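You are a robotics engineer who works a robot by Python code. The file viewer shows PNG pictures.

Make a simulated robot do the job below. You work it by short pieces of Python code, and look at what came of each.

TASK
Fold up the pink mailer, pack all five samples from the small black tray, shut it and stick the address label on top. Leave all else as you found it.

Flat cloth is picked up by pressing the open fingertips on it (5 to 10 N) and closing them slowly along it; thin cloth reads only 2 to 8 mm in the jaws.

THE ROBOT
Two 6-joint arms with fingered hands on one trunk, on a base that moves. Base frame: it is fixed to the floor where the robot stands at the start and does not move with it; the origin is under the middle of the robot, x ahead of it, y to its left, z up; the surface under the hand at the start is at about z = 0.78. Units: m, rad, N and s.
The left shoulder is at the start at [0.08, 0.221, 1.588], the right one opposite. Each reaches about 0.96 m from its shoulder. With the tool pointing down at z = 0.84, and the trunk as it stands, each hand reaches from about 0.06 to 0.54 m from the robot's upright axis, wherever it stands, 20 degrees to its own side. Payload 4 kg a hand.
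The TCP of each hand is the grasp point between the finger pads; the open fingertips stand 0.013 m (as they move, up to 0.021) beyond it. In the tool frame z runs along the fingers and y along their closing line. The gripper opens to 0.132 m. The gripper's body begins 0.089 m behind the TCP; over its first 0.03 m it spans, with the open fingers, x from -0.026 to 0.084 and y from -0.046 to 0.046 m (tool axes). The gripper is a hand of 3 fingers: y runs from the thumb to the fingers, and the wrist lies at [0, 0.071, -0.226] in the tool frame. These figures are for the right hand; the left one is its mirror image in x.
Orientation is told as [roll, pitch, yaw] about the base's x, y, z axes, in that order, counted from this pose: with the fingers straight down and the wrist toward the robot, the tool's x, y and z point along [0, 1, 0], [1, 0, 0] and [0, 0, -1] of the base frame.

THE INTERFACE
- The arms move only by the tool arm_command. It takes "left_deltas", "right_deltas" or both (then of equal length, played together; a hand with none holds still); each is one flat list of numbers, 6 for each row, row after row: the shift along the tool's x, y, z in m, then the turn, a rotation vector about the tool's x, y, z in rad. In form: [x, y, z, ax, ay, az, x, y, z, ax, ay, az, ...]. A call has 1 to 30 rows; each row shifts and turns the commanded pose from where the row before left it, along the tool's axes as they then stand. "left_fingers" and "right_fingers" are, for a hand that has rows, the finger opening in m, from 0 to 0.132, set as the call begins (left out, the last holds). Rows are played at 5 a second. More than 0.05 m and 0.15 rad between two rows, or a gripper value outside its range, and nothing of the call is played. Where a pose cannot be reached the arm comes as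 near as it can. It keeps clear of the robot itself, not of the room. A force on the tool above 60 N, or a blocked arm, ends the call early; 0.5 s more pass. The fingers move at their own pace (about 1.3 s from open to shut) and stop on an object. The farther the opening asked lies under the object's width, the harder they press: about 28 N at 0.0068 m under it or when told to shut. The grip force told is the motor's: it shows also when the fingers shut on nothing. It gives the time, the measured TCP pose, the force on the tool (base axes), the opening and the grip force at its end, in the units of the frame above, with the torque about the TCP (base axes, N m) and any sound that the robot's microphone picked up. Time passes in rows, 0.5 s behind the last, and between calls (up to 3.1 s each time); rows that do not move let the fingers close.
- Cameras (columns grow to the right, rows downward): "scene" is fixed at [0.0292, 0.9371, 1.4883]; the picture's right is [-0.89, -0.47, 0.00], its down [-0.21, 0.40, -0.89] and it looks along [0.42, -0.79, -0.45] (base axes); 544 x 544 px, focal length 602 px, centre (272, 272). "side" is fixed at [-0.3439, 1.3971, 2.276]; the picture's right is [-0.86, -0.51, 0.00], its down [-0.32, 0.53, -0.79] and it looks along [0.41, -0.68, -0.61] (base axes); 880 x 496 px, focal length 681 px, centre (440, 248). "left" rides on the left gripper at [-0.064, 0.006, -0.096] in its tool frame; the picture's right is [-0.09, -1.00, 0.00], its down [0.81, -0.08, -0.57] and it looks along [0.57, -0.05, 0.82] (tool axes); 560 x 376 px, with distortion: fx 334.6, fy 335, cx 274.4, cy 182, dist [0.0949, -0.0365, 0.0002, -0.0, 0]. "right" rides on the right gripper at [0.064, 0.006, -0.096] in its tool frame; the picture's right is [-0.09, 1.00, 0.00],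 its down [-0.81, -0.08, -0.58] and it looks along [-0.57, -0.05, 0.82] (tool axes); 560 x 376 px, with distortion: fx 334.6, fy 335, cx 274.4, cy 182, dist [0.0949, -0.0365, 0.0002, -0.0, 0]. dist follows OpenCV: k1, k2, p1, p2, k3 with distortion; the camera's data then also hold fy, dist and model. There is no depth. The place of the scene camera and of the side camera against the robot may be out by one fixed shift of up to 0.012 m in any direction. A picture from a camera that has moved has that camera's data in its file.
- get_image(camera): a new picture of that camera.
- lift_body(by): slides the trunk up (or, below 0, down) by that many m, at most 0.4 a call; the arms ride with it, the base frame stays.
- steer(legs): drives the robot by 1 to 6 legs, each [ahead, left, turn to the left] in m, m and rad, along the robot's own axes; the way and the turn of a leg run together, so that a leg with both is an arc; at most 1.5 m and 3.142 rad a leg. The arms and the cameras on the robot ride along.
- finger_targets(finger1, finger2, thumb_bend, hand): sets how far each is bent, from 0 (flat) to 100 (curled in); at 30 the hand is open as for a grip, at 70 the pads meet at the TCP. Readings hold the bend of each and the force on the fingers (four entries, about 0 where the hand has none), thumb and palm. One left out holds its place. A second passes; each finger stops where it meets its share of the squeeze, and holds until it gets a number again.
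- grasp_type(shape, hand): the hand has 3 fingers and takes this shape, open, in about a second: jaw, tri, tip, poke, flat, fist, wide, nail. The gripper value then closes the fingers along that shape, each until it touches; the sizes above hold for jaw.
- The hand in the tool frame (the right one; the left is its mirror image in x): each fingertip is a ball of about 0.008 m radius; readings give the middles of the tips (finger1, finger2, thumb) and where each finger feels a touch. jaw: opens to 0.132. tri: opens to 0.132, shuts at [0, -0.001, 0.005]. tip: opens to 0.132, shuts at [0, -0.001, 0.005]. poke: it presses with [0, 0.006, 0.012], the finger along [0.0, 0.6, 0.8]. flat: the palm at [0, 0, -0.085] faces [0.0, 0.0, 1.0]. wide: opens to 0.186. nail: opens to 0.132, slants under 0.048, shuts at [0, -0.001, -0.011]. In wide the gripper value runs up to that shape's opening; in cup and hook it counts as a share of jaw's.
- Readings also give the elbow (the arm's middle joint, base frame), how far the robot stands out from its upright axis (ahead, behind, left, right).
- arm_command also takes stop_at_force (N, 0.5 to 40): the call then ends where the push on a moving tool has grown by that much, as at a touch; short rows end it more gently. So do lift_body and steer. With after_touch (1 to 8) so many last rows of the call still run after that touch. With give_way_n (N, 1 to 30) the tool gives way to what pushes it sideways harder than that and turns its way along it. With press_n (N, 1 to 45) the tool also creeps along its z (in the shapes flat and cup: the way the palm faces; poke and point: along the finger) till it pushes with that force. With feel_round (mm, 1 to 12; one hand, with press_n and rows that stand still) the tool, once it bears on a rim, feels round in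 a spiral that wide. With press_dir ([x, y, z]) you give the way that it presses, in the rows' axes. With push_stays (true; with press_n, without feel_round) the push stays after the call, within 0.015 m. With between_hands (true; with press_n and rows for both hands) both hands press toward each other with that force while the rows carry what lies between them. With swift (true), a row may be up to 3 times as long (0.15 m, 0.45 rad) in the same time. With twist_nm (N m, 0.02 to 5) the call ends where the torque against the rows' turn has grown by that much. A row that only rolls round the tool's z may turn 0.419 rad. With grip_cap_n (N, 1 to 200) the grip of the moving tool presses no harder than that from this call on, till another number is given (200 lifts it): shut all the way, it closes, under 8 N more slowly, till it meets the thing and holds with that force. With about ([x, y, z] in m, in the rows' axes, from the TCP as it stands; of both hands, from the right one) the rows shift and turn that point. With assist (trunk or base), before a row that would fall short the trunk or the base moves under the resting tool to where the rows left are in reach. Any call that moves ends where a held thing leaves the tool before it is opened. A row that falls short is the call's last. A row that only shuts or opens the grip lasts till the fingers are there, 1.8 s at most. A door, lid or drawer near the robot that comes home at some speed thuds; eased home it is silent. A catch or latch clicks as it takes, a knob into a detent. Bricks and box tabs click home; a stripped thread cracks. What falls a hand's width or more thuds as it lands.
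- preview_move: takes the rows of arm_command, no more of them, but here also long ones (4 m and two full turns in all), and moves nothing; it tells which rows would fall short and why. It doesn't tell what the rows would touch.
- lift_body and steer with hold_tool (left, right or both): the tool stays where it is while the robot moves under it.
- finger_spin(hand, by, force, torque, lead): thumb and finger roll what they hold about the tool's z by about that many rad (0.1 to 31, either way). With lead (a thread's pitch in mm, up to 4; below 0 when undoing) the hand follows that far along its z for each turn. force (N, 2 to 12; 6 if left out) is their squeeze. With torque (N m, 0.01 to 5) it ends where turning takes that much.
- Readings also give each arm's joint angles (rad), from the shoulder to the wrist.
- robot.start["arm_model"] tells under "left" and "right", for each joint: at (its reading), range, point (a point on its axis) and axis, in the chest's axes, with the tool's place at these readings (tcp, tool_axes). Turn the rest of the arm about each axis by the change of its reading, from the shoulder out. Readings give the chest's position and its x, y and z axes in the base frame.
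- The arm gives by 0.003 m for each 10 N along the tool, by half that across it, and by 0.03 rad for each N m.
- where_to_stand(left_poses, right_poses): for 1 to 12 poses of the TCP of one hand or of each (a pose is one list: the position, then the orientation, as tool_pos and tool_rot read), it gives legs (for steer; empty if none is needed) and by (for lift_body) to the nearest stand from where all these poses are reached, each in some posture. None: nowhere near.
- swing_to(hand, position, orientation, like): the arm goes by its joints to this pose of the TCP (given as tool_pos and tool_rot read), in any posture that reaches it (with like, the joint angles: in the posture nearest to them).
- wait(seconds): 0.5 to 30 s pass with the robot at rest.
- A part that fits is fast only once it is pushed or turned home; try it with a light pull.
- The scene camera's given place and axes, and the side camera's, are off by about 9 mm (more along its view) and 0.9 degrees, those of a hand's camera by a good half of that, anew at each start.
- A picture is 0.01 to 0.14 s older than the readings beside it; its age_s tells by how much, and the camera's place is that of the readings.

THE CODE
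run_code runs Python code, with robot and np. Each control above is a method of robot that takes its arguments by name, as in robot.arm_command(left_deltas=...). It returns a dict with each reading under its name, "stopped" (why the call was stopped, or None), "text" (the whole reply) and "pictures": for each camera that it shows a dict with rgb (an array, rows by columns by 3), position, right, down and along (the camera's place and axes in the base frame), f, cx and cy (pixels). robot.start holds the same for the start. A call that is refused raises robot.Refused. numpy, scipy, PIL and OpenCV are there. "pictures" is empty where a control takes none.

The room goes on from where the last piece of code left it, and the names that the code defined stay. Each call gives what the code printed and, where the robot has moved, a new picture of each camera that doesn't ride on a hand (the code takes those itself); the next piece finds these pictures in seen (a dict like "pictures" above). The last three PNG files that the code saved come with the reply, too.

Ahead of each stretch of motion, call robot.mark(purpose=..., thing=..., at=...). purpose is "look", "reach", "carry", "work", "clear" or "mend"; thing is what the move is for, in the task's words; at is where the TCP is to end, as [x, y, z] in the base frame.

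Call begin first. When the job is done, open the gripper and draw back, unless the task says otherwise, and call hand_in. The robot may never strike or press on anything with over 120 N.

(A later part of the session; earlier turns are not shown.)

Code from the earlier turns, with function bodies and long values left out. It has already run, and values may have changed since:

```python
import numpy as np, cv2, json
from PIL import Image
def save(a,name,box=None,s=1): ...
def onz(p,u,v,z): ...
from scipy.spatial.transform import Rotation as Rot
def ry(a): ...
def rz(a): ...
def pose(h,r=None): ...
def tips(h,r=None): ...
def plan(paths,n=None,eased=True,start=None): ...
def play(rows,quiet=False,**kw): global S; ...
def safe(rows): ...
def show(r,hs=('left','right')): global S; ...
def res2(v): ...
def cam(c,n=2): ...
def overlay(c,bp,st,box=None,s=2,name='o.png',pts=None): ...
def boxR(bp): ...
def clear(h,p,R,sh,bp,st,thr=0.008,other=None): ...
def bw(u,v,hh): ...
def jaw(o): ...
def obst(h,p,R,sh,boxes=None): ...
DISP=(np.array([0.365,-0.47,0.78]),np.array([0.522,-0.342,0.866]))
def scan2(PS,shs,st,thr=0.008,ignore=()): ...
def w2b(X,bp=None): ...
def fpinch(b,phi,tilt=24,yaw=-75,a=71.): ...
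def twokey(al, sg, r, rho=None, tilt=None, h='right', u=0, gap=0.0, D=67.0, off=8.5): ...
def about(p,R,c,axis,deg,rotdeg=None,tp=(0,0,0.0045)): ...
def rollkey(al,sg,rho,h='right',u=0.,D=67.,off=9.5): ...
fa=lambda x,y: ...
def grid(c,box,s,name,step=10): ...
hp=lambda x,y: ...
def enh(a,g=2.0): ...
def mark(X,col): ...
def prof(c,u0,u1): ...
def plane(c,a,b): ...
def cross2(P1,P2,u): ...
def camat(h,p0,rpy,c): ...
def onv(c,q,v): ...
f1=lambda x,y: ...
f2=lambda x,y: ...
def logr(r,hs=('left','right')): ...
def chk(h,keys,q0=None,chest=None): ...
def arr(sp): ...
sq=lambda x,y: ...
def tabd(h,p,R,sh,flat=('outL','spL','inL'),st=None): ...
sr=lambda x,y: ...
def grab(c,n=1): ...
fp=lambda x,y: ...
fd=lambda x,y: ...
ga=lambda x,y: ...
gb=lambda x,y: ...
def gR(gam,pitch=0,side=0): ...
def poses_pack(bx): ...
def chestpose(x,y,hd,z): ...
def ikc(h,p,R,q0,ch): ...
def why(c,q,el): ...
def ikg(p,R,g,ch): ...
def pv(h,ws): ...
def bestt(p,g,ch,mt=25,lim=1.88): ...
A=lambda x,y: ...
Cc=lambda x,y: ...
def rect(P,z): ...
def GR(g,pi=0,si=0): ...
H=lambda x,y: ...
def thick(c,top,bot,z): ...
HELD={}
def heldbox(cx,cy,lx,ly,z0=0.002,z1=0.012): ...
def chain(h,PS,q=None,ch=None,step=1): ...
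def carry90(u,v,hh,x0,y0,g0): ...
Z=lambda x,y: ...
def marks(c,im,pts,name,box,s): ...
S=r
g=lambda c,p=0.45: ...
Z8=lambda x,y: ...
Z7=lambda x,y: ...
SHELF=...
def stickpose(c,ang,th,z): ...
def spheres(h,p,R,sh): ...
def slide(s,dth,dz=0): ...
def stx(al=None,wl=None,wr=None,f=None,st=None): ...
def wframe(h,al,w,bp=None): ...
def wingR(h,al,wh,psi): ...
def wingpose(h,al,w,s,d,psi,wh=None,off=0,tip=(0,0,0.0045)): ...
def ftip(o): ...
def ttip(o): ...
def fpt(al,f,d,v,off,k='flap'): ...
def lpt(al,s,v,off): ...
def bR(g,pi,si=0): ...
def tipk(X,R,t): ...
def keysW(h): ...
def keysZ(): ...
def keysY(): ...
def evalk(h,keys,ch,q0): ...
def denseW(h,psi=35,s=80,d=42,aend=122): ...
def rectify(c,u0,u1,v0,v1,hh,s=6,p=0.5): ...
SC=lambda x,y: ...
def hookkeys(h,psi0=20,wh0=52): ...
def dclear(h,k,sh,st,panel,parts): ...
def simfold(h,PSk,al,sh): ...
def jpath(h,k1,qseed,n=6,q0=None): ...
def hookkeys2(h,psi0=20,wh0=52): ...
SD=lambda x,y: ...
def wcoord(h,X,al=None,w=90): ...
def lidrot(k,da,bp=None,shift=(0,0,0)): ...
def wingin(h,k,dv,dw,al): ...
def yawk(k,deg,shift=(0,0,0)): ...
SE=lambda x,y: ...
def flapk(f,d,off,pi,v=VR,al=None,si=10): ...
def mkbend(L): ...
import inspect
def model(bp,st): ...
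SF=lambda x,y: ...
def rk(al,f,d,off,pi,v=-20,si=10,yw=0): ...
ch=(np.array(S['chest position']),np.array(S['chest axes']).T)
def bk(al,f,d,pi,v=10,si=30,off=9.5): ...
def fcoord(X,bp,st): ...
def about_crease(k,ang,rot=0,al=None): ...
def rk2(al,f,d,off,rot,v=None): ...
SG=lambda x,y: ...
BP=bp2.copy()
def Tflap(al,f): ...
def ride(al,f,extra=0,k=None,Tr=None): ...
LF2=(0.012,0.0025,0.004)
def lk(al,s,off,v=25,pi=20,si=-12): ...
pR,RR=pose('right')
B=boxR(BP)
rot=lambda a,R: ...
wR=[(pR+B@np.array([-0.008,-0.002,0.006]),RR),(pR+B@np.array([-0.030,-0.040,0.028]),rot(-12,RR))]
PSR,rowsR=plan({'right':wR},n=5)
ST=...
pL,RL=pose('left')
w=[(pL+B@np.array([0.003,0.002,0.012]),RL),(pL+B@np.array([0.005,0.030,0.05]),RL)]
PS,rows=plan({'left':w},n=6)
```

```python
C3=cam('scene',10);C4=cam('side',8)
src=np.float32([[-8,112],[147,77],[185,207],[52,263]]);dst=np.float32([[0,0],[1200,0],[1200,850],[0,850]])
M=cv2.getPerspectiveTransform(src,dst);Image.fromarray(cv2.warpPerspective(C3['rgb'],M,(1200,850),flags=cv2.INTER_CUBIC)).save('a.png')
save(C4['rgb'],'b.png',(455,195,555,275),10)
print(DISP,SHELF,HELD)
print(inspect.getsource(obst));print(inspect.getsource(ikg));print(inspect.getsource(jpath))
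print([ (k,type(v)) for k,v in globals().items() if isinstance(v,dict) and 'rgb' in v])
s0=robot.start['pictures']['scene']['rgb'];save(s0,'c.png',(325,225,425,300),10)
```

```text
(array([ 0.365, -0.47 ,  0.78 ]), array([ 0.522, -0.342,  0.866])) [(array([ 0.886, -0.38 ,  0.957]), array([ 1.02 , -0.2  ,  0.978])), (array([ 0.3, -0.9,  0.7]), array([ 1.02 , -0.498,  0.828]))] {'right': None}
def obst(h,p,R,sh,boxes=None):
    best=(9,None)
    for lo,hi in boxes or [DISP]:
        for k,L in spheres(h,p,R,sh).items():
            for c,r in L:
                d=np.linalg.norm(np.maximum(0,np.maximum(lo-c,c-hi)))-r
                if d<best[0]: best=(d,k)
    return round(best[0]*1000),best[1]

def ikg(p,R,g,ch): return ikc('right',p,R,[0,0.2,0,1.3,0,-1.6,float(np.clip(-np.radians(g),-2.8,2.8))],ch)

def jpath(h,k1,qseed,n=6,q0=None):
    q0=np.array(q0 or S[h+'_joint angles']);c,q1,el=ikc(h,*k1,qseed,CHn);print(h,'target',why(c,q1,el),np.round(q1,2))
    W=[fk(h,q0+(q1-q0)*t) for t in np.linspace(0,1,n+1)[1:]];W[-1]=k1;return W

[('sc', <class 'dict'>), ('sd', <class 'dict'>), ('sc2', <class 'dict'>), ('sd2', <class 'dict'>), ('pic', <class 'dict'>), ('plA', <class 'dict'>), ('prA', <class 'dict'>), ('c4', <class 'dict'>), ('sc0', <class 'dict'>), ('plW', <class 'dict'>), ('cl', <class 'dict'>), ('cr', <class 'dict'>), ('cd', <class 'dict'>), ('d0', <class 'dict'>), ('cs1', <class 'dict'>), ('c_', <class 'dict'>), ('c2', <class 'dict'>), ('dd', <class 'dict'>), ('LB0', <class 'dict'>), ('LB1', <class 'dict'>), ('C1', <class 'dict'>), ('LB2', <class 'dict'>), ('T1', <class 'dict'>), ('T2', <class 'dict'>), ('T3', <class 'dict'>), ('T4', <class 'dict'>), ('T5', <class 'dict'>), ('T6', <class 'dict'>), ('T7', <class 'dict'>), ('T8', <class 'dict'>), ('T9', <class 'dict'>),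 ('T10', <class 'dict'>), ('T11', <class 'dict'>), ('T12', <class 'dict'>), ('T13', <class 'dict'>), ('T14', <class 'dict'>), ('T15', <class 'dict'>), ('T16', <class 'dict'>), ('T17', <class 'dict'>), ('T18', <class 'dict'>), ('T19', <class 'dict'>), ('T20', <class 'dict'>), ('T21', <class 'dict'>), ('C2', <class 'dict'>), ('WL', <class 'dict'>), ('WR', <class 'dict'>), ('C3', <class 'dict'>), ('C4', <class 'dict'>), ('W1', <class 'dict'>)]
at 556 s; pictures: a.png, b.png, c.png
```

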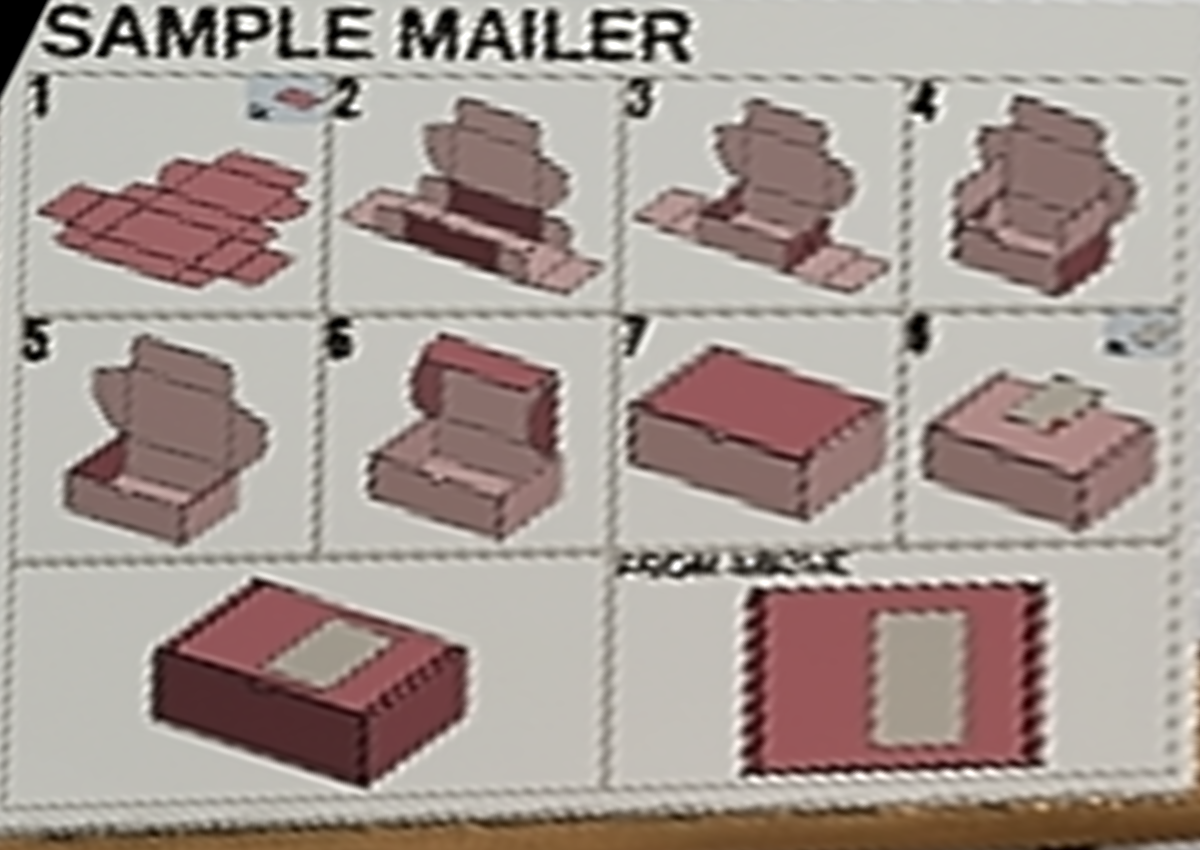

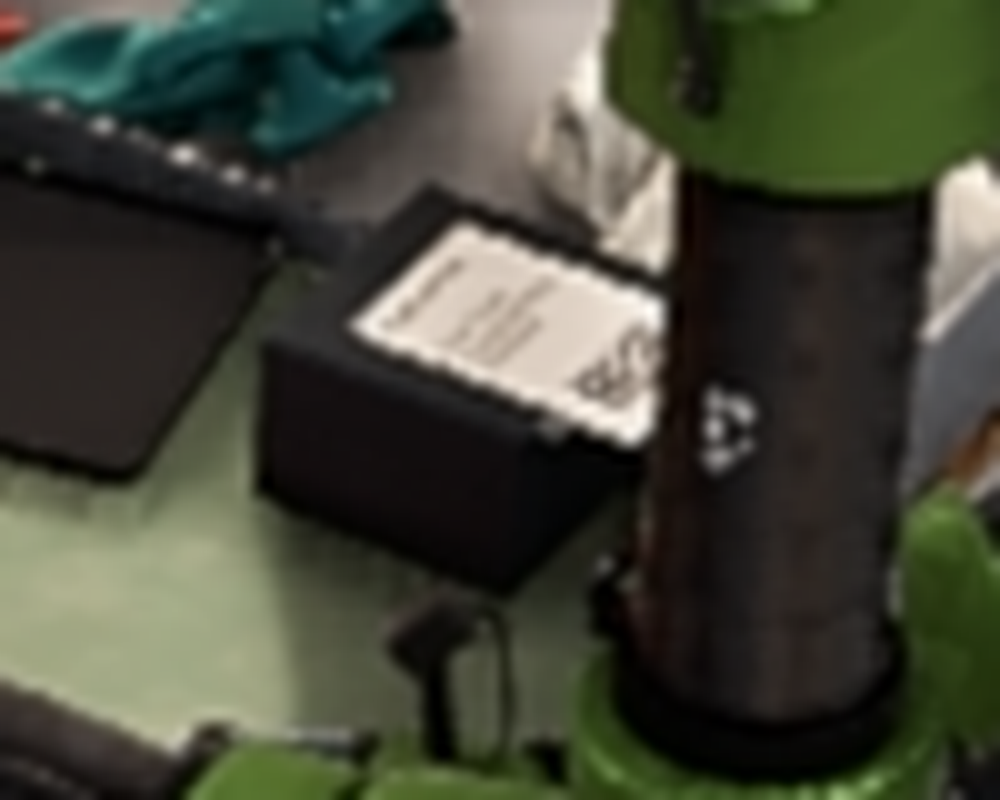

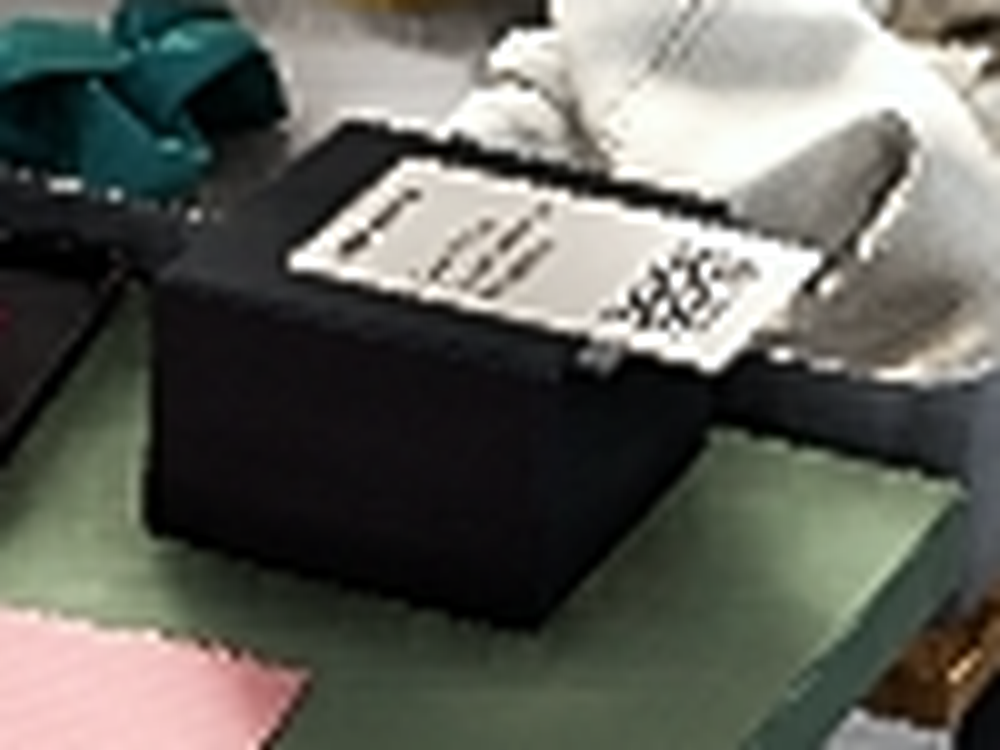

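```python
import itertools,time
LC=np.array([[0.3791,-0.3653],[0.3739,-0.4437],[0.4976,-0.3734],[0.4918,-0.4518]]);LZ=0.8527
lf=LC[:2].mean(0);la=(LC[2:].mean(0)-lf);LYAW=np.degrees(np.arctan2(la[1],la[0]));la/=np.linalg.norm(la);print(LYAW)
def gk(g,psi,back=0,up=0,pi=90): return (np.r_[lf+la*(0.011-back),LZ+up],rz(LYAW+psi)@gR(g,pi,0))
def pk(g,psi,th=20,up=0):
    k=gk(g,psi);Tl=np.eye(4);Tl[:3,:3]=rz(LYAW);Tl[:3,3]=np.r_[LC[2:].mean(0),LZ]
    Tb=np.eye(4);Tb[:3,:3]=boxR(BP)@ry(th);Tb[:3,3]=bw(62,-17,82+up);D=Tb@np.linalg.inv(Tl);return D[:3,:3]@k[0]+D[:3,3],D[:3,:3]@k[1]
def best(h,k,chh,seeds):
    return min((ikc(h,*k,s,chh) for s in seeds),key=lambda o:o[0])
seedsR=[[-0.3,0,0,1.2,a,b,c] for a,b,c in[(0,0.8,0),(0,-1.6,0),(2.6,-1,-2.6),(-2.6,-1,2.6),(0,0.8,2.8),(0,0.8,-2.8),(2.6,-1,0.5),(-2.6,-1,-0.5)]]
t0=time.time()
for g in (0,180):
  for bx,by,z in [(0.055,-0.041,1.52),(0.055,-0.041,1.40),(-0.05,-0.08,1.45),(-0.15,-0.08,1.40),(-0.25,-0.08,1.30)]:
    chh=chestpose(bx,by,0,z);out=[]
    for k in (gk(g,0,0.04),gk(g,0),pk(g,0)):
        c,q,el=best('right',k,chh,seedsR);out.append('%d %s el %d %d'%(c,np.round(q,1).tolist(),el[0]*1000,el[1]*1000))
    print(g,bx,by,z,'\n    '+'\n    '.join(out))
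print(time.time()-t0)
```

```text
-3.920231622813618
0 0.055 -0.041 1.52 
    0 [-1.5, -0.8, 0.0, 1.3, 1.9, 0.9, -0.6] el 48 -471
    0 [1.4, -0.4, 0.0, 1.3, 1.1, -1.0, -2.0] el 52 -104
    0 [-1.0, -0.1, 0.0, 1.5, -0.5, -1.2, 1.4] el 72 -225
0 0.055 -0.041 1.4 
    0 [1.7, -0.6, 0.0, 1.8, -2.3, 1.4, 1.3] el 95 -35
    0 [1.4, -0.6, 0.0, 1.8, 0.9, -1.2, -1.7] el 39 -41
    0 [-1.0, -0.2, 0.0, 1.9, -0.5, -1.5, 1.2] el 64 -238
0 -0.05 -0.08 1.45 
    37 [0.8, -0.5, 0.0, 1.7, 1.0, -0.6, -1.4] el -42 -107
    32 [0.6, -0.5, 0.0, 1.6, 0.9, -0.5, -1.2] el -37 -142
    0 [-0.9, 0.1, 0.0, 1.5, -0.5, -1.3, 1.1] el 123 -164
0 -0.15 -0.08 1.4 
    22 [0.4, -0.4, 0.0, 1.7, 0.5, -0.6, -0.7] el -27 -172
    0 [0.4, -0.3, 0.0, 1.7, -2.7, 0.6, 2.6] el 2 -191
    0 [-0.7, 0.3, 0.0, 1.4, -0.4, -1.3, 0.9] el 184 -127
0 -0.25 -0.08 1.3 
    0 [0.3, -0.2, 0.0, 1.9, 0.2, -0.8, -0.3] el 37 -207
    0 [0.3, -0.1, 0.0, 1.8, 0.2, -0.8, -0.3] el 75 -218
    0 [-0.6, 0.5, 0.0, 1.3, -0.4, -1.4, 0.8] el 262 -94
180 0.055 -0.041 1.52 
    51 [1.6, -0.1, 0.0, 0.6, -1.2, 2.0, -2.6] el 76 -202
    41 [1.4, -0.0, 0.0, 0.4, -1.0, 2.0, -2.7] el 81 -242
    0 [-1.2, 0.1, 0.0, 0.9, -2.0, -1.6, -0.9] el 99 -162
180 0.055 -0.041 1.4 
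    19 [1.7, -0.4, 0.0, 1.2, -1.0, 2.0, -2.2] el 85 -111
    0 [1.4, -0.4, 0.0, 1.2, 2.3, -1.8, 0.8] el 56 -120
    0 [-1.2, -0.1, 0.0, 1.5, 1.2, 1.5, 1.9] el 69 -234
180 -0.05 -0.08 1.45 
    0 [0.8, -0.2, 0.0, 0.9, -0.5, 1.7, -2.7] el 38 -183
    0 [0.6, -0.2, 0.0, 0.8, 2.7, -1.7, 0.3] el 57 -206
    0 [-1.0, 0.2, 0.0, 1.0, -2.1, -1.4, -1.0] el 131 -137
180 -0.15 -0.08 1.4 
    0 [0.4, -0.2, 0.0, 1.1, -0.3, 1.4, -2.9] el 45 -205
    0 [0.4, -0.1, 0.0, 1.0, -0.2, 1.4, -2.9] el 79 -220
    0 [-0.8, 0.3, 0.0, 1.0, 1.0, 1.2, 2.1] el 178 -116
180 -0.25 -0.08 1.3 
    0 [0.3, -0.1, 0.0, 1.4, -0.2, 1.0, -2.9] el 67 -216
    2 [0.3, -0.0, 0.0, 1.3, -0.2, 1.0, -2.9] el 105 -226
    0 [-0.7, 0.4, 0.0, 1.0, 1.1, 1.0, 2.0] el 231 -100
21.243634700775146
at 556 s; pictures: none, as the robot has not moved
```

```python
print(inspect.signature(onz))
for nm,px,z in [('white table corner',(808,322),0.75),('white table corner',(808,322),0.9),('white edge',(712,495),0.75),('white edge',(712,495),0.9),('counter foot',(665,240),0),('counter foot',(830,305),0)]:
    try: print(nm,z,np.round(onz(C4,*px,z),2))
    except Exception: print(nm,z,np.round(onz(C4,px,z),2))
def lerpk(a,b,t): return (a[0]*(1-t)+b[0]*t,a[1]@Rot.from_rotvec(t*Rot.from_matrix(a[1].T@b[1]).as_rotvec()).as_matrix())
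keys=[('pre',gk(0,0,0.05)),('g',gk(0,0)),('lift',gk(0,0,0.02,0.05,84)),('mid',lerpk(gk(0,0,0.02,0.06,84),pk(0,0,20,40),0.5)),('pl',pk(0,0))]
Lp=tipk(bw(45,-10,90),bR(90,15,-15),LF2)
for bx,by,z in itertools.product((-0.13,-0.2),(-0.041,-0.11),(1.52,1.43,1.35)):
    chh=chestpose(bx,by,0,z);o=evalk('right',keys,chh,[0.4,-0.3,0,1.6,0.5,-0.6,-0.7]);c,q,el=ikc('left',*Lp,S['left_joint angles'],chh)
    print(bx,by,z,' | '.join('%d q4 %.1f q5 %.1f q6 %.1f el %d'%(c_,q_[3],q_[4],q_[5],e_[0]*1000) for n,c_,q_,e_ in o),'|| L',why(c,q,el))
```

```text
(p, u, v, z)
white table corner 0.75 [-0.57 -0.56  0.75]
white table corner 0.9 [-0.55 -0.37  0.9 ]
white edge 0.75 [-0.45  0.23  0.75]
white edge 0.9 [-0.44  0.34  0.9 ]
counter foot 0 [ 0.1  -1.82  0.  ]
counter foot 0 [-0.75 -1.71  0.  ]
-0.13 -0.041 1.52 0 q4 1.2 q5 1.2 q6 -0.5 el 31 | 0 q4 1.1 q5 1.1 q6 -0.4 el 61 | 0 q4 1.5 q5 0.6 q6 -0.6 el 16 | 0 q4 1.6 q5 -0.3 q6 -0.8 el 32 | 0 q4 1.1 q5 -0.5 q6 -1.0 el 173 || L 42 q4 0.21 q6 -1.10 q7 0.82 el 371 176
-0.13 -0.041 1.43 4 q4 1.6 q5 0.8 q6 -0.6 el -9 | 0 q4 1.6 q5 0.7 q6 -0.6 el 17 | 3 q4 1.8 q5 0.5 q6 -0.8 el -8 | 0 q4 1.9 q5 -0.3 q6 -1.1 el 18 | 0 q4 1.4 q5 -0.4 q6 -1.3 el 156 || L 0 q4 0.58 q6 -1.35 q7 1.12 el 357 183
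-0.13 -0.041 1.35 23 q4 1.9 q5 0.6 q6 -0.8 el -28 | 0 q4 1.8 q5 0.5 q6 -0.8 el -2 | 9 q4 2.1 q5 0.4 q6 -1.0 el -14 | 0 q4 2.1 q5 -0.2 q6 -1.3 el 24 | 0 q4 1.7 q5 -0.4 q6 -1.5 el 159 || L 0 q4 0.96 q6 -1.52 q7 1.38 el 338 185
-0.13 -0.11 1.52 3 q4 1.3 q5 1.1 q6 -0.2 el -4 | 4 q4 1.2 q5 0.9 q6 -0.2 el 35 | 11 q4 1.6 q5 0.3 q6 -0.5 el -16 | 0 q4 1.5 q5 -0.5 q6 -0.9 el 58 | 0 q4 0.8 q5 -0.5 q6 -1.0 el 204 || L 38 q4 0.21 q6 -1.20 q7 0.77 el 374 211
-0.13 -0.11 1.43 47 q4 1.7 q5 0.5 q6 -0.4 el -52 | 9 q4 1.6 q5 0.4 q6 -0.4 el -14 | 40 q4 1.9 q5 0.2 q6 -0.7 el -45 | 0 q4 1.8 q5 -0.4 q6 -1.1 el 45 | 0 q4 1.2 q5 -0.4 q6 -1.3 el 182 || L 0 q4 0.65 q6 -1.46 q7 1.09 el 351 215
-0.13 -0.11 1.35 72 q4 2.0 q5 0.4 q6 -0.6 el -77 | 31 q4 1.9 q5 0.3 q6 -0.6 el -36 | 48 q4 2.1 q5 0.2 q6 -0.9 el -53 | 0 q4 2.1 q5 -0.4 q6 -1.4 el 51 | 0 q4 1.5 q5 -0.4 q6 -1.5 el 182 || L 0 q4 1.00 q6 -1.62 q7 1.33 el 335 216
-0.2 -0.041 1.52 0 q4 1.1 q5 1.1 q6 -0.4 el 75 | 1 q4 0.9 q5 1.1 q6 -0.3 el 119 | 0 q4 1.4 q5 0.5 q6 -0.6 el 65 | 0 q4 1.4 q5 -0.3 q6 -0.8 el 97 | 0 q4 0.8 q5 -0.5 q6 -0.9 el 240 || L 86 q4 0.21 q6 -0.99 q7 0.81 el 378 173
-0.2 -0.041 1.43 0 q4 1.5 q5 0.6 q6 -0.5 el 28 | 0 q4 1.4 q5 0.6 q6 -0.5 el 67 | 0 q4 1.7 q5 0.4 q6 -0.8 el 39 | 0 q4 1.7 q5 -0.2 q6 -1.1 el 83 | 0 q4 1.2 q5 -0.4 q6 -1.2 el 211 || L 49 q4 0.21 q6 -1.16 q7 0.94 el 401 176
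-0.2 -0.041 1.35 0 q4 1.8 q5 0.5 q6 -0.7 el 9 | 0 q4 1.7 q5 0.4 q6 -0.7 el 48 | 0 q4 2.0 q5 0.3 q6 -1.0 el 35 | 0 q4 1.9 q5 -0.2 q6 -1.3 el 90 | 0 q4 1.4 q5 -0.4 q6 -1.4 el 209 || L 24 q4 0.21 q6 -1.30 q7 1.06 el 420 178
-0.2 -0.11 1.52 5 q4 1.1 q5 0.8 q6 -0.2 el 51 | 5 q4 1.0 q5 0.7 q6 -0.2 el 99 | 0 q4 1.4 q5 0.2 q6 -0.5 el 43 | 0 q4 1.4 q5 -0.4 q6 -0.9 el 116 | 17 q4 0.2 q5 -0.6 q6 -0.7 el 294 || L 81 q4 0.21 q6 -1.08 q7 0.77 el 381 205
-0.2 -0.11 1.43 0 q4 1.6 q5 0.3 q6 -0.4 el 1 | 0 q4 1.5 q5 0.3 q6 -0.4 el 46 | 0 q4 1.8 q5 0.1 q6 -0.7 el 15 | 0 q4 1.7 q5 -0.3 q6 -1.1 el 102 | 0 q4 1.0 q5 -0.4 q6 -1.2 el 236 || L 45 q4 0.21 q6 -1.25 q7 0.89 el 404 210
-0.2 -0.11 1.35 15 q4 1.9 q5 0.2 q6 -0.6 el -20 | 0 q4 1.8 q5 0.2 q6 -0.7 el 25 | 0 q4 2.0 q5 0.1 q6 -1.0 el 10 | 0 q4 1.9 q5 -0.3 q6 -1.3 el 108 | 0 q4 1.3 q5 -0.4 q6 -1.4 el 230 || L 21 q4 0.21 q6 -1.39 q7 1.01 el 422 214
at 556 s; pictures: none, as the robot has not moved
```

```python
for bx,by in [(-0.03,-0.041),(-0.07,-0.041),(-0.10,-0.041),(-0.05,0.01),(-0.09,0.01)]:
  for psi in (0,15,28):
    keys=[('pre',gk(0,psi,0.04)),('g',gk(0,psi)),('lift',gk(0,psi,0.0,0.04,86)),('mid',lerpk(gk(0,psi,0.0,0.05,86),pk(0,psi,20,30),0.5)),('pl',pk(0,psi))]
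    chh=chestpose(bx,by,0,1.52);o=evalk('right',keys,chh,[0.7,-0.3,0,1.3,1.3,-0.7,-1.5])
    print(bx,by,psi,' | '.join('%d q1 %.1f q4 %.1f q5 %.1f q6 %.1f el %d %d'%(c_,q_[0],q_[3],q_[4],q_[5],e_[0]*1000,e_[1]*1000) for n,c_,q_,e_ in o))
```

```text
-0.03 -0.041 0 0 q1 1.1 q4 1.3 q5 1.2 q6 -0.8 el 23 -126 | 0 q1 0.9 q4 1.3 q5 1.2 q6 -0.6 el 19 -154 | 0 q1 0.8 q4 1.5 q5 0.9 q6 -0.7 el -3 -132 | 14 q1 -0.4 q4 1.7 q5 -0.5 q6 -0.7 el -36 -265 | 0 q1 -0.8 q4 1.4 q5 -0.5 q6 -1.1 el 105 -186
-0.03 -0.041 15 0 q1 1.2 q4 1.2 q5 1.0 q6 -1.1 el 52 -162 | 0 q1 1.0 q4 1.2 q5 1.1 q6 -0.9 el 53 -182 | 0 q1 1.0 q4 1.5 q5 0.9 q6 -1.0 el 34 -154 | 48 q1 -0.1 q4 1.7 q5 0.1 q6 -0.6 el -56 -231 | 0 q1 -0.7 q4 1.5 q5 -0.3 q6 -0.9 el 75 -219
-0.03 -0.041 28 0 q1 1.2 q4 1.1 q5 0.9 q6 -1.2 el 70 -205 | 0 q1 1.1 q4 1.1 q5 1.0 q6 -1.1 el 78 -223 | 0 q1 1.0 q4 1.4 q5 0.9 q6 -1.2 el 60 -191 | 37 q1 0.2 q4 1.7 q5 0.6 q6 -0.8 el -42 -198 | 0 q1 -0.6 q4 1.5 q5 -0.1 q6 -0.8 el 57 -231
-0.07 -0.041 0 0 q1 0.8 q4 1.3 q5 1.2 q6 -0.6 el 17 -153 | 0 q1 0.7 q4 1.2 q5 1.2 q6 -0.5 el 28 -179 | 0 q1 0.7 q4 1.5 q5 0.8 q6 -0.6 el 4 -160 | 2 q1 -0.3 q4 1.7 q5 -0.4 q6 -0.7 el -7 -247 | 0 q1 -0.8 q4 1.3 q5 -0.5 q6 -1.1 el 129 -168
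-0.07 -0.041 15 0 q1 1.0 q4 1.2 q5 1.1 q6 -0.9 el 52 -180 | 0 q1 0.9 q4 1.1 q5 1.1 q6 -0.8 el 62 -202 | 0 q1 0.9 q4 1.4 q5 0.9 q6 -0.9 el 40 -177 | 16 q1 -0.1 q4 1.7 q5 0.1 q6 -0.6 el -21 -226 | 0 q1 -0.6 q4 1.4 q5 -0.3 q6 -0.9 el 100 -200
-0.07 -0.041 28 0 q1 1.1 q4 1.1 q5 1.0 q6 -1.1 el 77 -221 | 0 q1 0.9 q4 1.0 q5 1.0 q6 -1.1 el 92 -241 | 0 q1 0.9 q4 1.3 q5 0.9 q6 -1.1 el 70 -210 | 3 q1 0.1 q4 1.6 q5 0.5 q6 -0.8 el -8 -207 | 0 q1 -0.5 q4 1.4 q5 -0.0 q6 -0.8 el 85 -213
-0.1 -0.041 0 0 q1 0.7 q4 1.2 q5 1.2 q6 -0.5 el 23 -172 | 0 q1 0.6 q4 1.2 q5 1.2 q6 -0.4 el 43 -195 | 0 q1 0.6 q4 1.4 q5 0.8 q6 -0.6 el 17 -178 | 0 q1 -0.3 q4 1.6 q5 -0.4 q6 -0.8 el 17 -236 | 0 q1 -0.7 q4 1.2 q5 -0.5 q6 -1.1 el 150 -155
-0.1 -0.041 15 0 q1 0.9 q4 1.2 q5 1.1 q6 -0.9 el 58 -196 | 0 q1 0.8 q4 1.1 q5 1.1 q6 -0.8 el 75 -218 | 0 q1 0.8 q4 1.4 q5 0.9 q6 -0.9 el 50 -194 | 0 q1 -0.1 q4 1.6 q5 0.1 q6 -0.7 el 5 -223 | 0 q1 -0.6 q4 1.3 q5 -0.3 q6 -0.9 el 122 -187
-0.1 -0.041 28 0 q1 1.0 q4 1.0 q5 1.0 q6 -1.1 el 86 -234 | 0 q1 0.9 q4 0.9 q5 1.1 q6 -1.0 el 107 -255 | 0 q1 0.8 q4 1.3 q5 0.9 q6 -1.1 el 82 -225 | 0 q1 0.1 q4 1.6 q5 0.5 q6 -0.8 el 19 -211 | 0 q1 -0.5 q4 1.3 q5 0.0 q6 -0.8 el 110 -201
-0.05 0.01 0 0 q1 1.1 q4 1.2 q5 1.1 q6 -0.8 el 47 -164 | 0 q1 0.9 q4 1.2 q5 1.2 q6 -0.7 el 52 -186 | 0 q1 0.9 q4 1.5 q5 0.9 q6 -0.8 el 32 -161 | 33 q1 -0.1 q4 1.7 q5 -0.2 q6 -0.7 el -38 -232 | 0 q1 -0.7 q4 1.4 q5 -0.5 q6 -1.1 el 93 -204
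-0.05 0.01 15 0 q1 1.2 q4 1.1 q5 1.0 q6 -1.1 el 72 -209 | 0 q1 1.1 q4 1.1 q5 1.1 q6 -1.0 el 80 -227 | 0 q1 1.0 q4 1.3 q5 0.9 q6 -1.1 el 62 -196 | 31 q1 0.2 q4 1.7 q5 0.4 q6 -0.7 el -36 -199 | 0 q1 -0.6 q4 1.5 q5 -0.2 q6 -0.9 el 63 -227
-0.05 0.01 28 0 q1 1.2 q4 1.0 q5 0.9 q6 -1.2 el 91 -258 | 0 q1 1.1 q4 0.9 q5 1.0 q6 -1.2 el 105 -275 | 0 q1 1.1 q4 1.2 q5 0.9 q6 -1.2 el 86 -238 | 3 q1 0.4 q4 1.6 q5 0.6 q6 -0.9 el -8 -185 | 0 q1 -0.4 q4 1.5 q5 0.1 q6 -0.8 el 49 -230
-0.09 0.01 0 0 q1 0.9 q4 1.2 q5 1.2 q6 -0.7 el 50 -184 | 0 q1 0.8 q4 1.1 q5 1.2 q6 -0.6 el 64 -207 | 0 q1 0.8 q4 1.4 q5 0.8 q6 -0.7 el 42 -184 | 0 q1 -0.1 q4 1.6 q5 -0.2 q6 -0.7 el -3 -226 | 0 q1 -0.6 q4 1.3 q5 -0.4 q6 -1.0 el 121 -186
-0.09 0.01 15 0 q1 1.0 q4 1.1 q5 1.1 q6 -1.0 el 79 -224 | 0 q1 0.9 q4 1.0 q5 1.1 q6 -0.9 el 95 -244 | 0 q1 0.9 q4 1.3 q5 0.9 q6 -1.0 el 73 -215 | 0 q1 0.1 q4 1.6 q5 0.3 q6 -0.7 el -1 -207 | 0 q1 -0.5 q4 1.4 q5 -0.2 q6 -0.9 el 93 -209
-0.09 0.01 28 0 q1 1.1 q4 0.9 q5 1.0 q6 -1.1 el 104 -273 | 0 q1 1.0 q4 0.8 q5 1.0 q6 -1.1 el 125 -293 | 0 q1 1.0 q4 1.2 q5 0.9 q6 -1.2 el 101 -255 | 0 q1 0.3 q4 1.6 q5 0.6 q6 -0.9 el 22 -201 | 0 q1 -0.4 q4 1.4 q5 0.1 q6 -0.8 el 83 -216
at 556 s; pictures: none, as the robot has not moved
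```

```python
kp=pk(0,0);oth=spheres('right',*kp,jaw(0.0));STc=stx(181,f=87)
print('R place clear',clear('right',*kp,jaw(0),BP,STc,0.012),w2b(kp[0]))
for bx in (-0.07,-0.10):
  chh=chestpose(bx,-0.041,0,1.52)
  for g_,pi,si in [(90,30,-10),(90,40,-15),(90,45,-25),(60,40,-20),(45,45,-25),(90,50,-30)]:
    k=tipk(bw(48,-5,91),bR(g_,pi,si),LF2);c,q,el=ikc('left',*k,S['left_joint angles'],chh)
    print(bx,g_,pi,si,why(c,q,el),[x for x in clear('left',*k,jaw(0),BP,STc,0.008,oth) if x[1]=='other'])
```

```text
R place clear [] [-39.  -17.  118.8]
-0.07 90 30 -10 0 q4 0.92 q6 -1.13 q7 0.90 el 249 192 []
-0.07 90 40 -15 0 q4 0.91 q6 -1.12 q7 0.62 el 234 201 [('clamp', 'other', 13.9), ('palm', 'other', 13.4)]
-0.07 90 45 -25 0 q4 0.65 q6 -1.28 q7 0.31 el 269 210 [('palm', 'other', 11.7)]
-0.07 60 40 -20 0 q4 0.82 q6 -1.34 q7 0.29 el 263 197 [('th', 'other', 9.6), ('palm', 'other', 2.9)]
-0.07 45 45 -25 0 q4 0.81 q6 -1.37 q7 -0.01 el 264 199 [('th', 'other', -7.5), ('palm', 'other', -3.9)]
-0.07 90 50 -30 9 q4 0.32 q6 -1.36 q7 0.02 el 313 214 [('th', 'other', 14.7), ('palm', 'other', 11.1)]
-0.1 90 30 -10 0 q4 0.72 q6 -1.09 q7 0.82 el 289 187 []
-0.1 90 40 -15 0 q4 0.71 q6 -1.11 q7 0.54 el 275 197 [('clamp', 'other', 13.9), ('palm', 'other', 13.4)]
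-0.1 90 45 -25 17 q4 0.21 q6 -1.24 q7 0.11 el 340 205 [('palm', 'other', 11.7)]
-0.1 60 40 -20 0 q4 0.57 q6 -1.29 q7 0.19 el 310 193 [('th', 'other', 9.6), ('palm', 'other', 2.9)]
-0.1 45 45 -25 0 q4 0.54 q6 -1.30 q7 -0.10 el 312 195 [('th', 'other', -7.5), ('palm', 'other', -3.9)]
-0.1 90 50 -30 29 q4 0.21 q6 -1.30 q7 0.00 el 335 210 [('th', 'other', 14.7), ('palm', 'other', 11.1)]
at 556 s; pictures: none, as the robot has not moved
```

```python
PSI=5
robot.mark(purpose='reach',thing='address label',at=[float(x) for x in gk(0,PSI)[0]])
r=logr(robot.steer(legs=[[-0.14,0,0]],hold_tool='left'))
print(S['robot x, y, heading'],S['chest position'],S['stands out'])
CHn=ch=(np.array(S['chest position']),np.array(S['chest axes']).T)
pre=gk(0,PSI,0.05)
W=jpath('right',pre,[0.8,-0.2,0,1.2,1.15,-0.65,-1.4],n=6)
for k in W: print(np.round(k[0],3),np.round(k[1][:,2],2),why(*ikc('right',*k,[0,-0.3,0,1.3,1.9,-0.65,-1.2],ch)))
```

```text
t 559.5 stopped None
left pos [0.5042, 0.0421, 0.9202] rot [-20.4  11.6  74.3] F [-0.4, -0.1, -0.4] T [0.01, -0.03, -0.02] open 0.0 grip 22.2
    ff [0.0, 0.0, 0.0, 0.0, 0.0, 0.1] bend [72.0, 73.0, 72.0] q [-0.023, 0.23, 0.0, 1.307, 0.96, -1.491, 1.155]
    tips [[0.5166, 0.0402, 0.9197], [0.4946, 0.046, 0.9132], [0.5041, 0.0416, 0.9192]] touch None
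right pos [0.2708, -0.0255, 0.9029] rot [ 81.    8.7 -70.1] F [0.4, -0.3, 0.4] T [0.01, -0.05, 0.04] open 0.0 grip 22.2
    ff [0.0, 0.0, 0.0, 0.0, 0.0, 0.0] bend [73.0, 74.0, 72.0] q [-0.773, -0.433, 0.0, 1.356, 2.681, -0.679, -0.997]
    tips [[0.2774, -0.0259, 0.9132], [0.2706, -0.0238, 0.8907], [0.2721, -0.0231, 0.9028]] touch None
  > stops so far: 1, the hardest at 66 N
[-0.084, -0.0432, 0.009] [-0.0834, -0.0416, 1.5203] [0.642, 0.29, 0.294, 0.39]
right target 0 q4 1.25 q6 -0.71 q7 -1.75 el 31 -164 [ 0.89 -0.29  0.    1.25  1.17 -0.71 -1.75]
[ 0.317 -0.075  0.919] [0.97 0.23 0.01] 7 q4 1.34 q6 -0.68 q7 -1.12 el -24 -273
[ 0.353 -0.131  0.925] [0.98 0.14 0.13] 22 q4 1.32 q6 -0.69 q7 -1.25 el -26 -241
[ 0.374 -0.194  0.922] [0.98 0.1  0.19] 16 q4 1.30 q6 -0.70 q7 -1.37 el -20 -213
[ 0.381 -0.261  0.909] [0.98 0.08 0.2 ] 2 q4 1.28 q6 -0.70 q7 -1.50 el -7 -189
[ 0.37  -0.332  0.885] [0.99 0.06 0.13] 0 q4 1.27 q6 -0.71 q7 -1.62 el 11 -173
[ 0.338 -0.402  0.853] [ 1.    0.02 -0.  ] 0 q4 1.25 q6 -0.71 q7 -1.75 el 31 -164
at 559 s; pictures: scene, side
```

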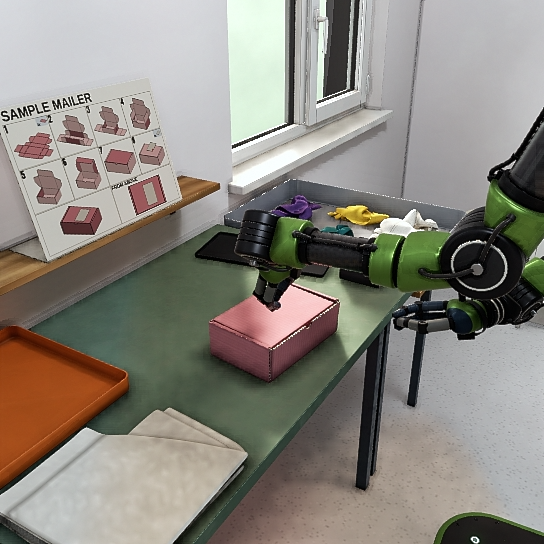

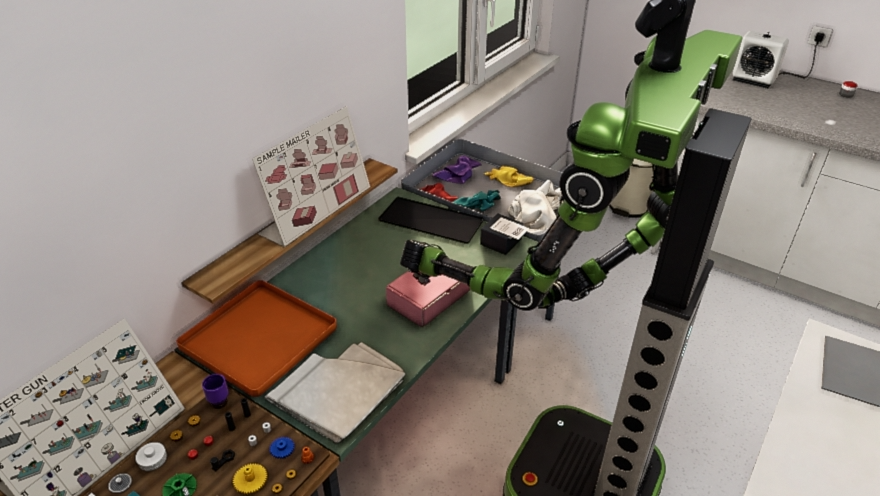

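```python
C4=cam('side',6);marks(C4,C4['rgb'],[np.r_[c,LZ] for c in LC],'b.png',(470,200,550,264),12)
pre=gk(0,PSI,0.05)
off=[(0.022,0,0),(0.030,0,0),(0.022,0,0),(0.004,0,0),(-0.022,0,-0.004),(0,0,0)]
W2=[(k[0]+np.array(o),k[1]) for k,o in zip(W,off)]
Lw=(bw(30,100,165),bR(90,26,-10))
PS,rows=plan({'right':W2,'left':[Lw]},n=18)
o=chain('right',PS);print([x[3] for x in o][::2]);chain('left',PS)
STc=stx(181,f=87);scan2(PS,{'left':jaw(0),'right':jaw(0.045)},STc,thr=0.015);print(len(rows['right']),safe(rows))
```

```text
ik worst row 4 9 q4 1.32 q6 -0.71 q7 -1.03 el -14 -262 | maxstep 0.17 | end 0 q4 1.25 q6 -0.71 q7 -1.75 el 31 -164
['0 q4 1.35 q6 -0.69 q7 -0.97 el -11 -301', '0 q4 1.35 q6 -0.69 q7 -0.96 el -16 -288', '9 q4 1.32 q6 -0.71 q7 -1.03 el -14 -262', '1 q4 1.29 q6 -0.71 q7 -1.14 el -6 -240', '0 q4 1.27 q6 -0.69 q7 -1.27 el -2 -225', '0 q4 1.27 q6 -0.68 q7 -1.38 el -3 -210', '0 q4 1.28 q6 -0.70 q7 -1.50 el -4 -190', '0 q4 1.27 q6 -0.76 q7 -1.66 el 2 -163', '0 q4 1.26 q6 -0.75 q7 -1.72 el 22 -159', '0 q4 1.25 q6 -0.71 q7 -1.75 el 31 -164']
  ik worst row 2 0 q4 1.28 q6 -1.48 q7 1.15 el 206 219 | maxstep 0.01 | end 0 q4 1.13 q6 -1.45 q7 1.03 el 253 228
  near: {('r', 'thtip', 'disp'): (10, 15)}
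18 True
at 559 s; pictures: scene, side, b.png
```

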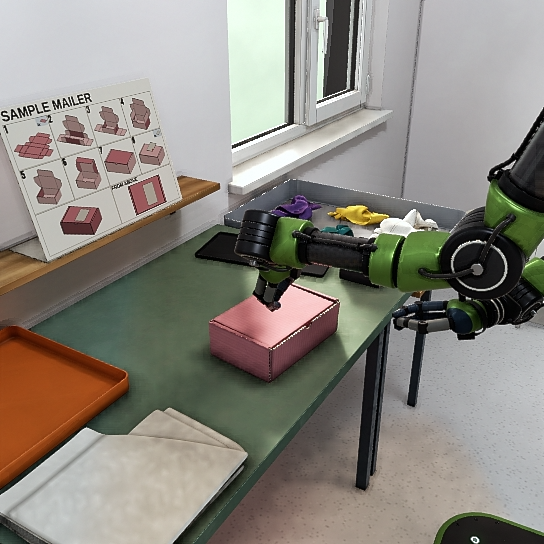

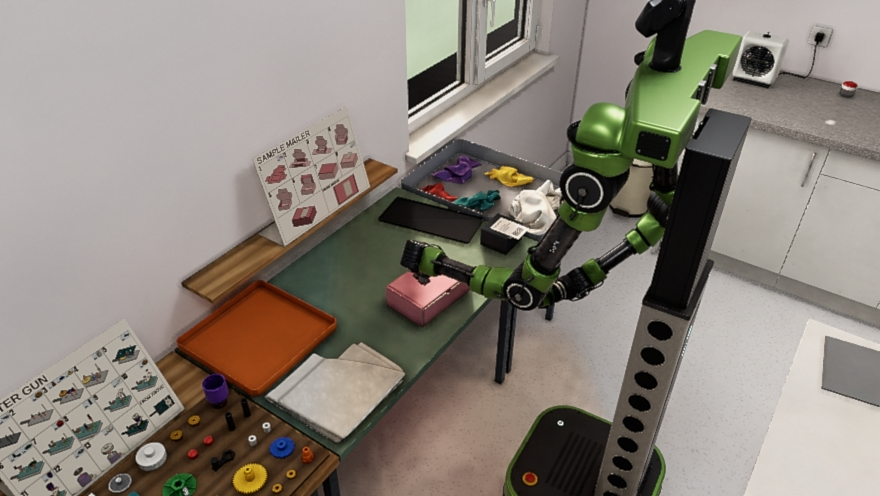

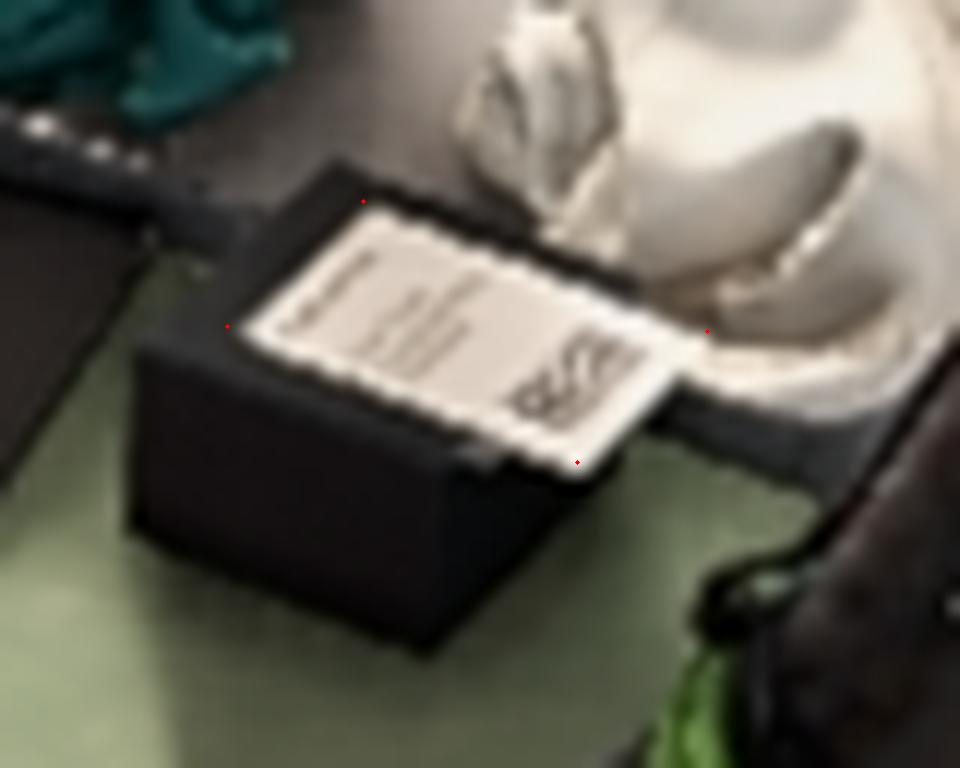

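```python
robot.mark(purpose='reach',thing='address label',at=[float(x) for x in gk(0,PSI)[0]])
r=play({h:v[:13] for h,v in rows.items()},quiet=True,right_fingers=0.045);LA=cam('right',2);print(r['stopped'],r['right_tool_pos'])
if not r['stopped']:
    r=play({h:v[13:] for h,v in rows.items()});LBp=cam('right',3)
    C3=cam('scene',3)
    P=[np.r_[c,LZ] for c in LC]
    marks(LA,enh(LA['rgb'],1.5),P,'a.png',(0,0,560,376),2);marks(LBp,enh(LBp['rgb'],1.5),P,'b.png',(0,0,560,376),2);save(C3['rgb'],'c.png',(300,200,460,320),6)
```

```text
None [0.3683, -0.2919, 0.8989]
t 564.4 stopped None
right pos [0.3381, -0.402, 0.8537] rot [-78.7 -90.1  79.7] F [0.2, 0.5, -0.6] T [0.02, 0.03, -0.01] open 0.045 grip 0.1
    ff [0.0, 0.1, 0.0, 0.0, 0.0, 0.1] bend [57.0, 56.0, 56.0] q [0.902, -0.3, 0.0, 1.265, 1.164, -0.724, -1.745]
    tips [[0.3431, -0.3904, 0.8835], [0.3432, -0.4141, 0.8848], [0.3423, -0.4024, 0.8216]] touch None
left pos [0.576, 0.0749, 0.9457] rot [-26.3   8.9  73.4] F [0.6, -0.2, 0.4] T [-0.01, 0.0, 0.01] open 0.0 grip 21.9
    ff [0.0, 0.0, 0.1, 0.0, 0.1, 0.0] bend [72.0, 73.0, 72.0] q [0.035, 0.375, 0.0, 1.164, 0.955, -1.47, 1.035]
    tips [[0.5884, 0.073, 0.9465], [0.5673, 0.0789, 0.9378], [0.576, 0.0744, 0.9447]] touch None
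  > stops so far: 1, the hardest at 66 N
at 564 s; pictures: scene, side, a.png, b.png, c.png
```

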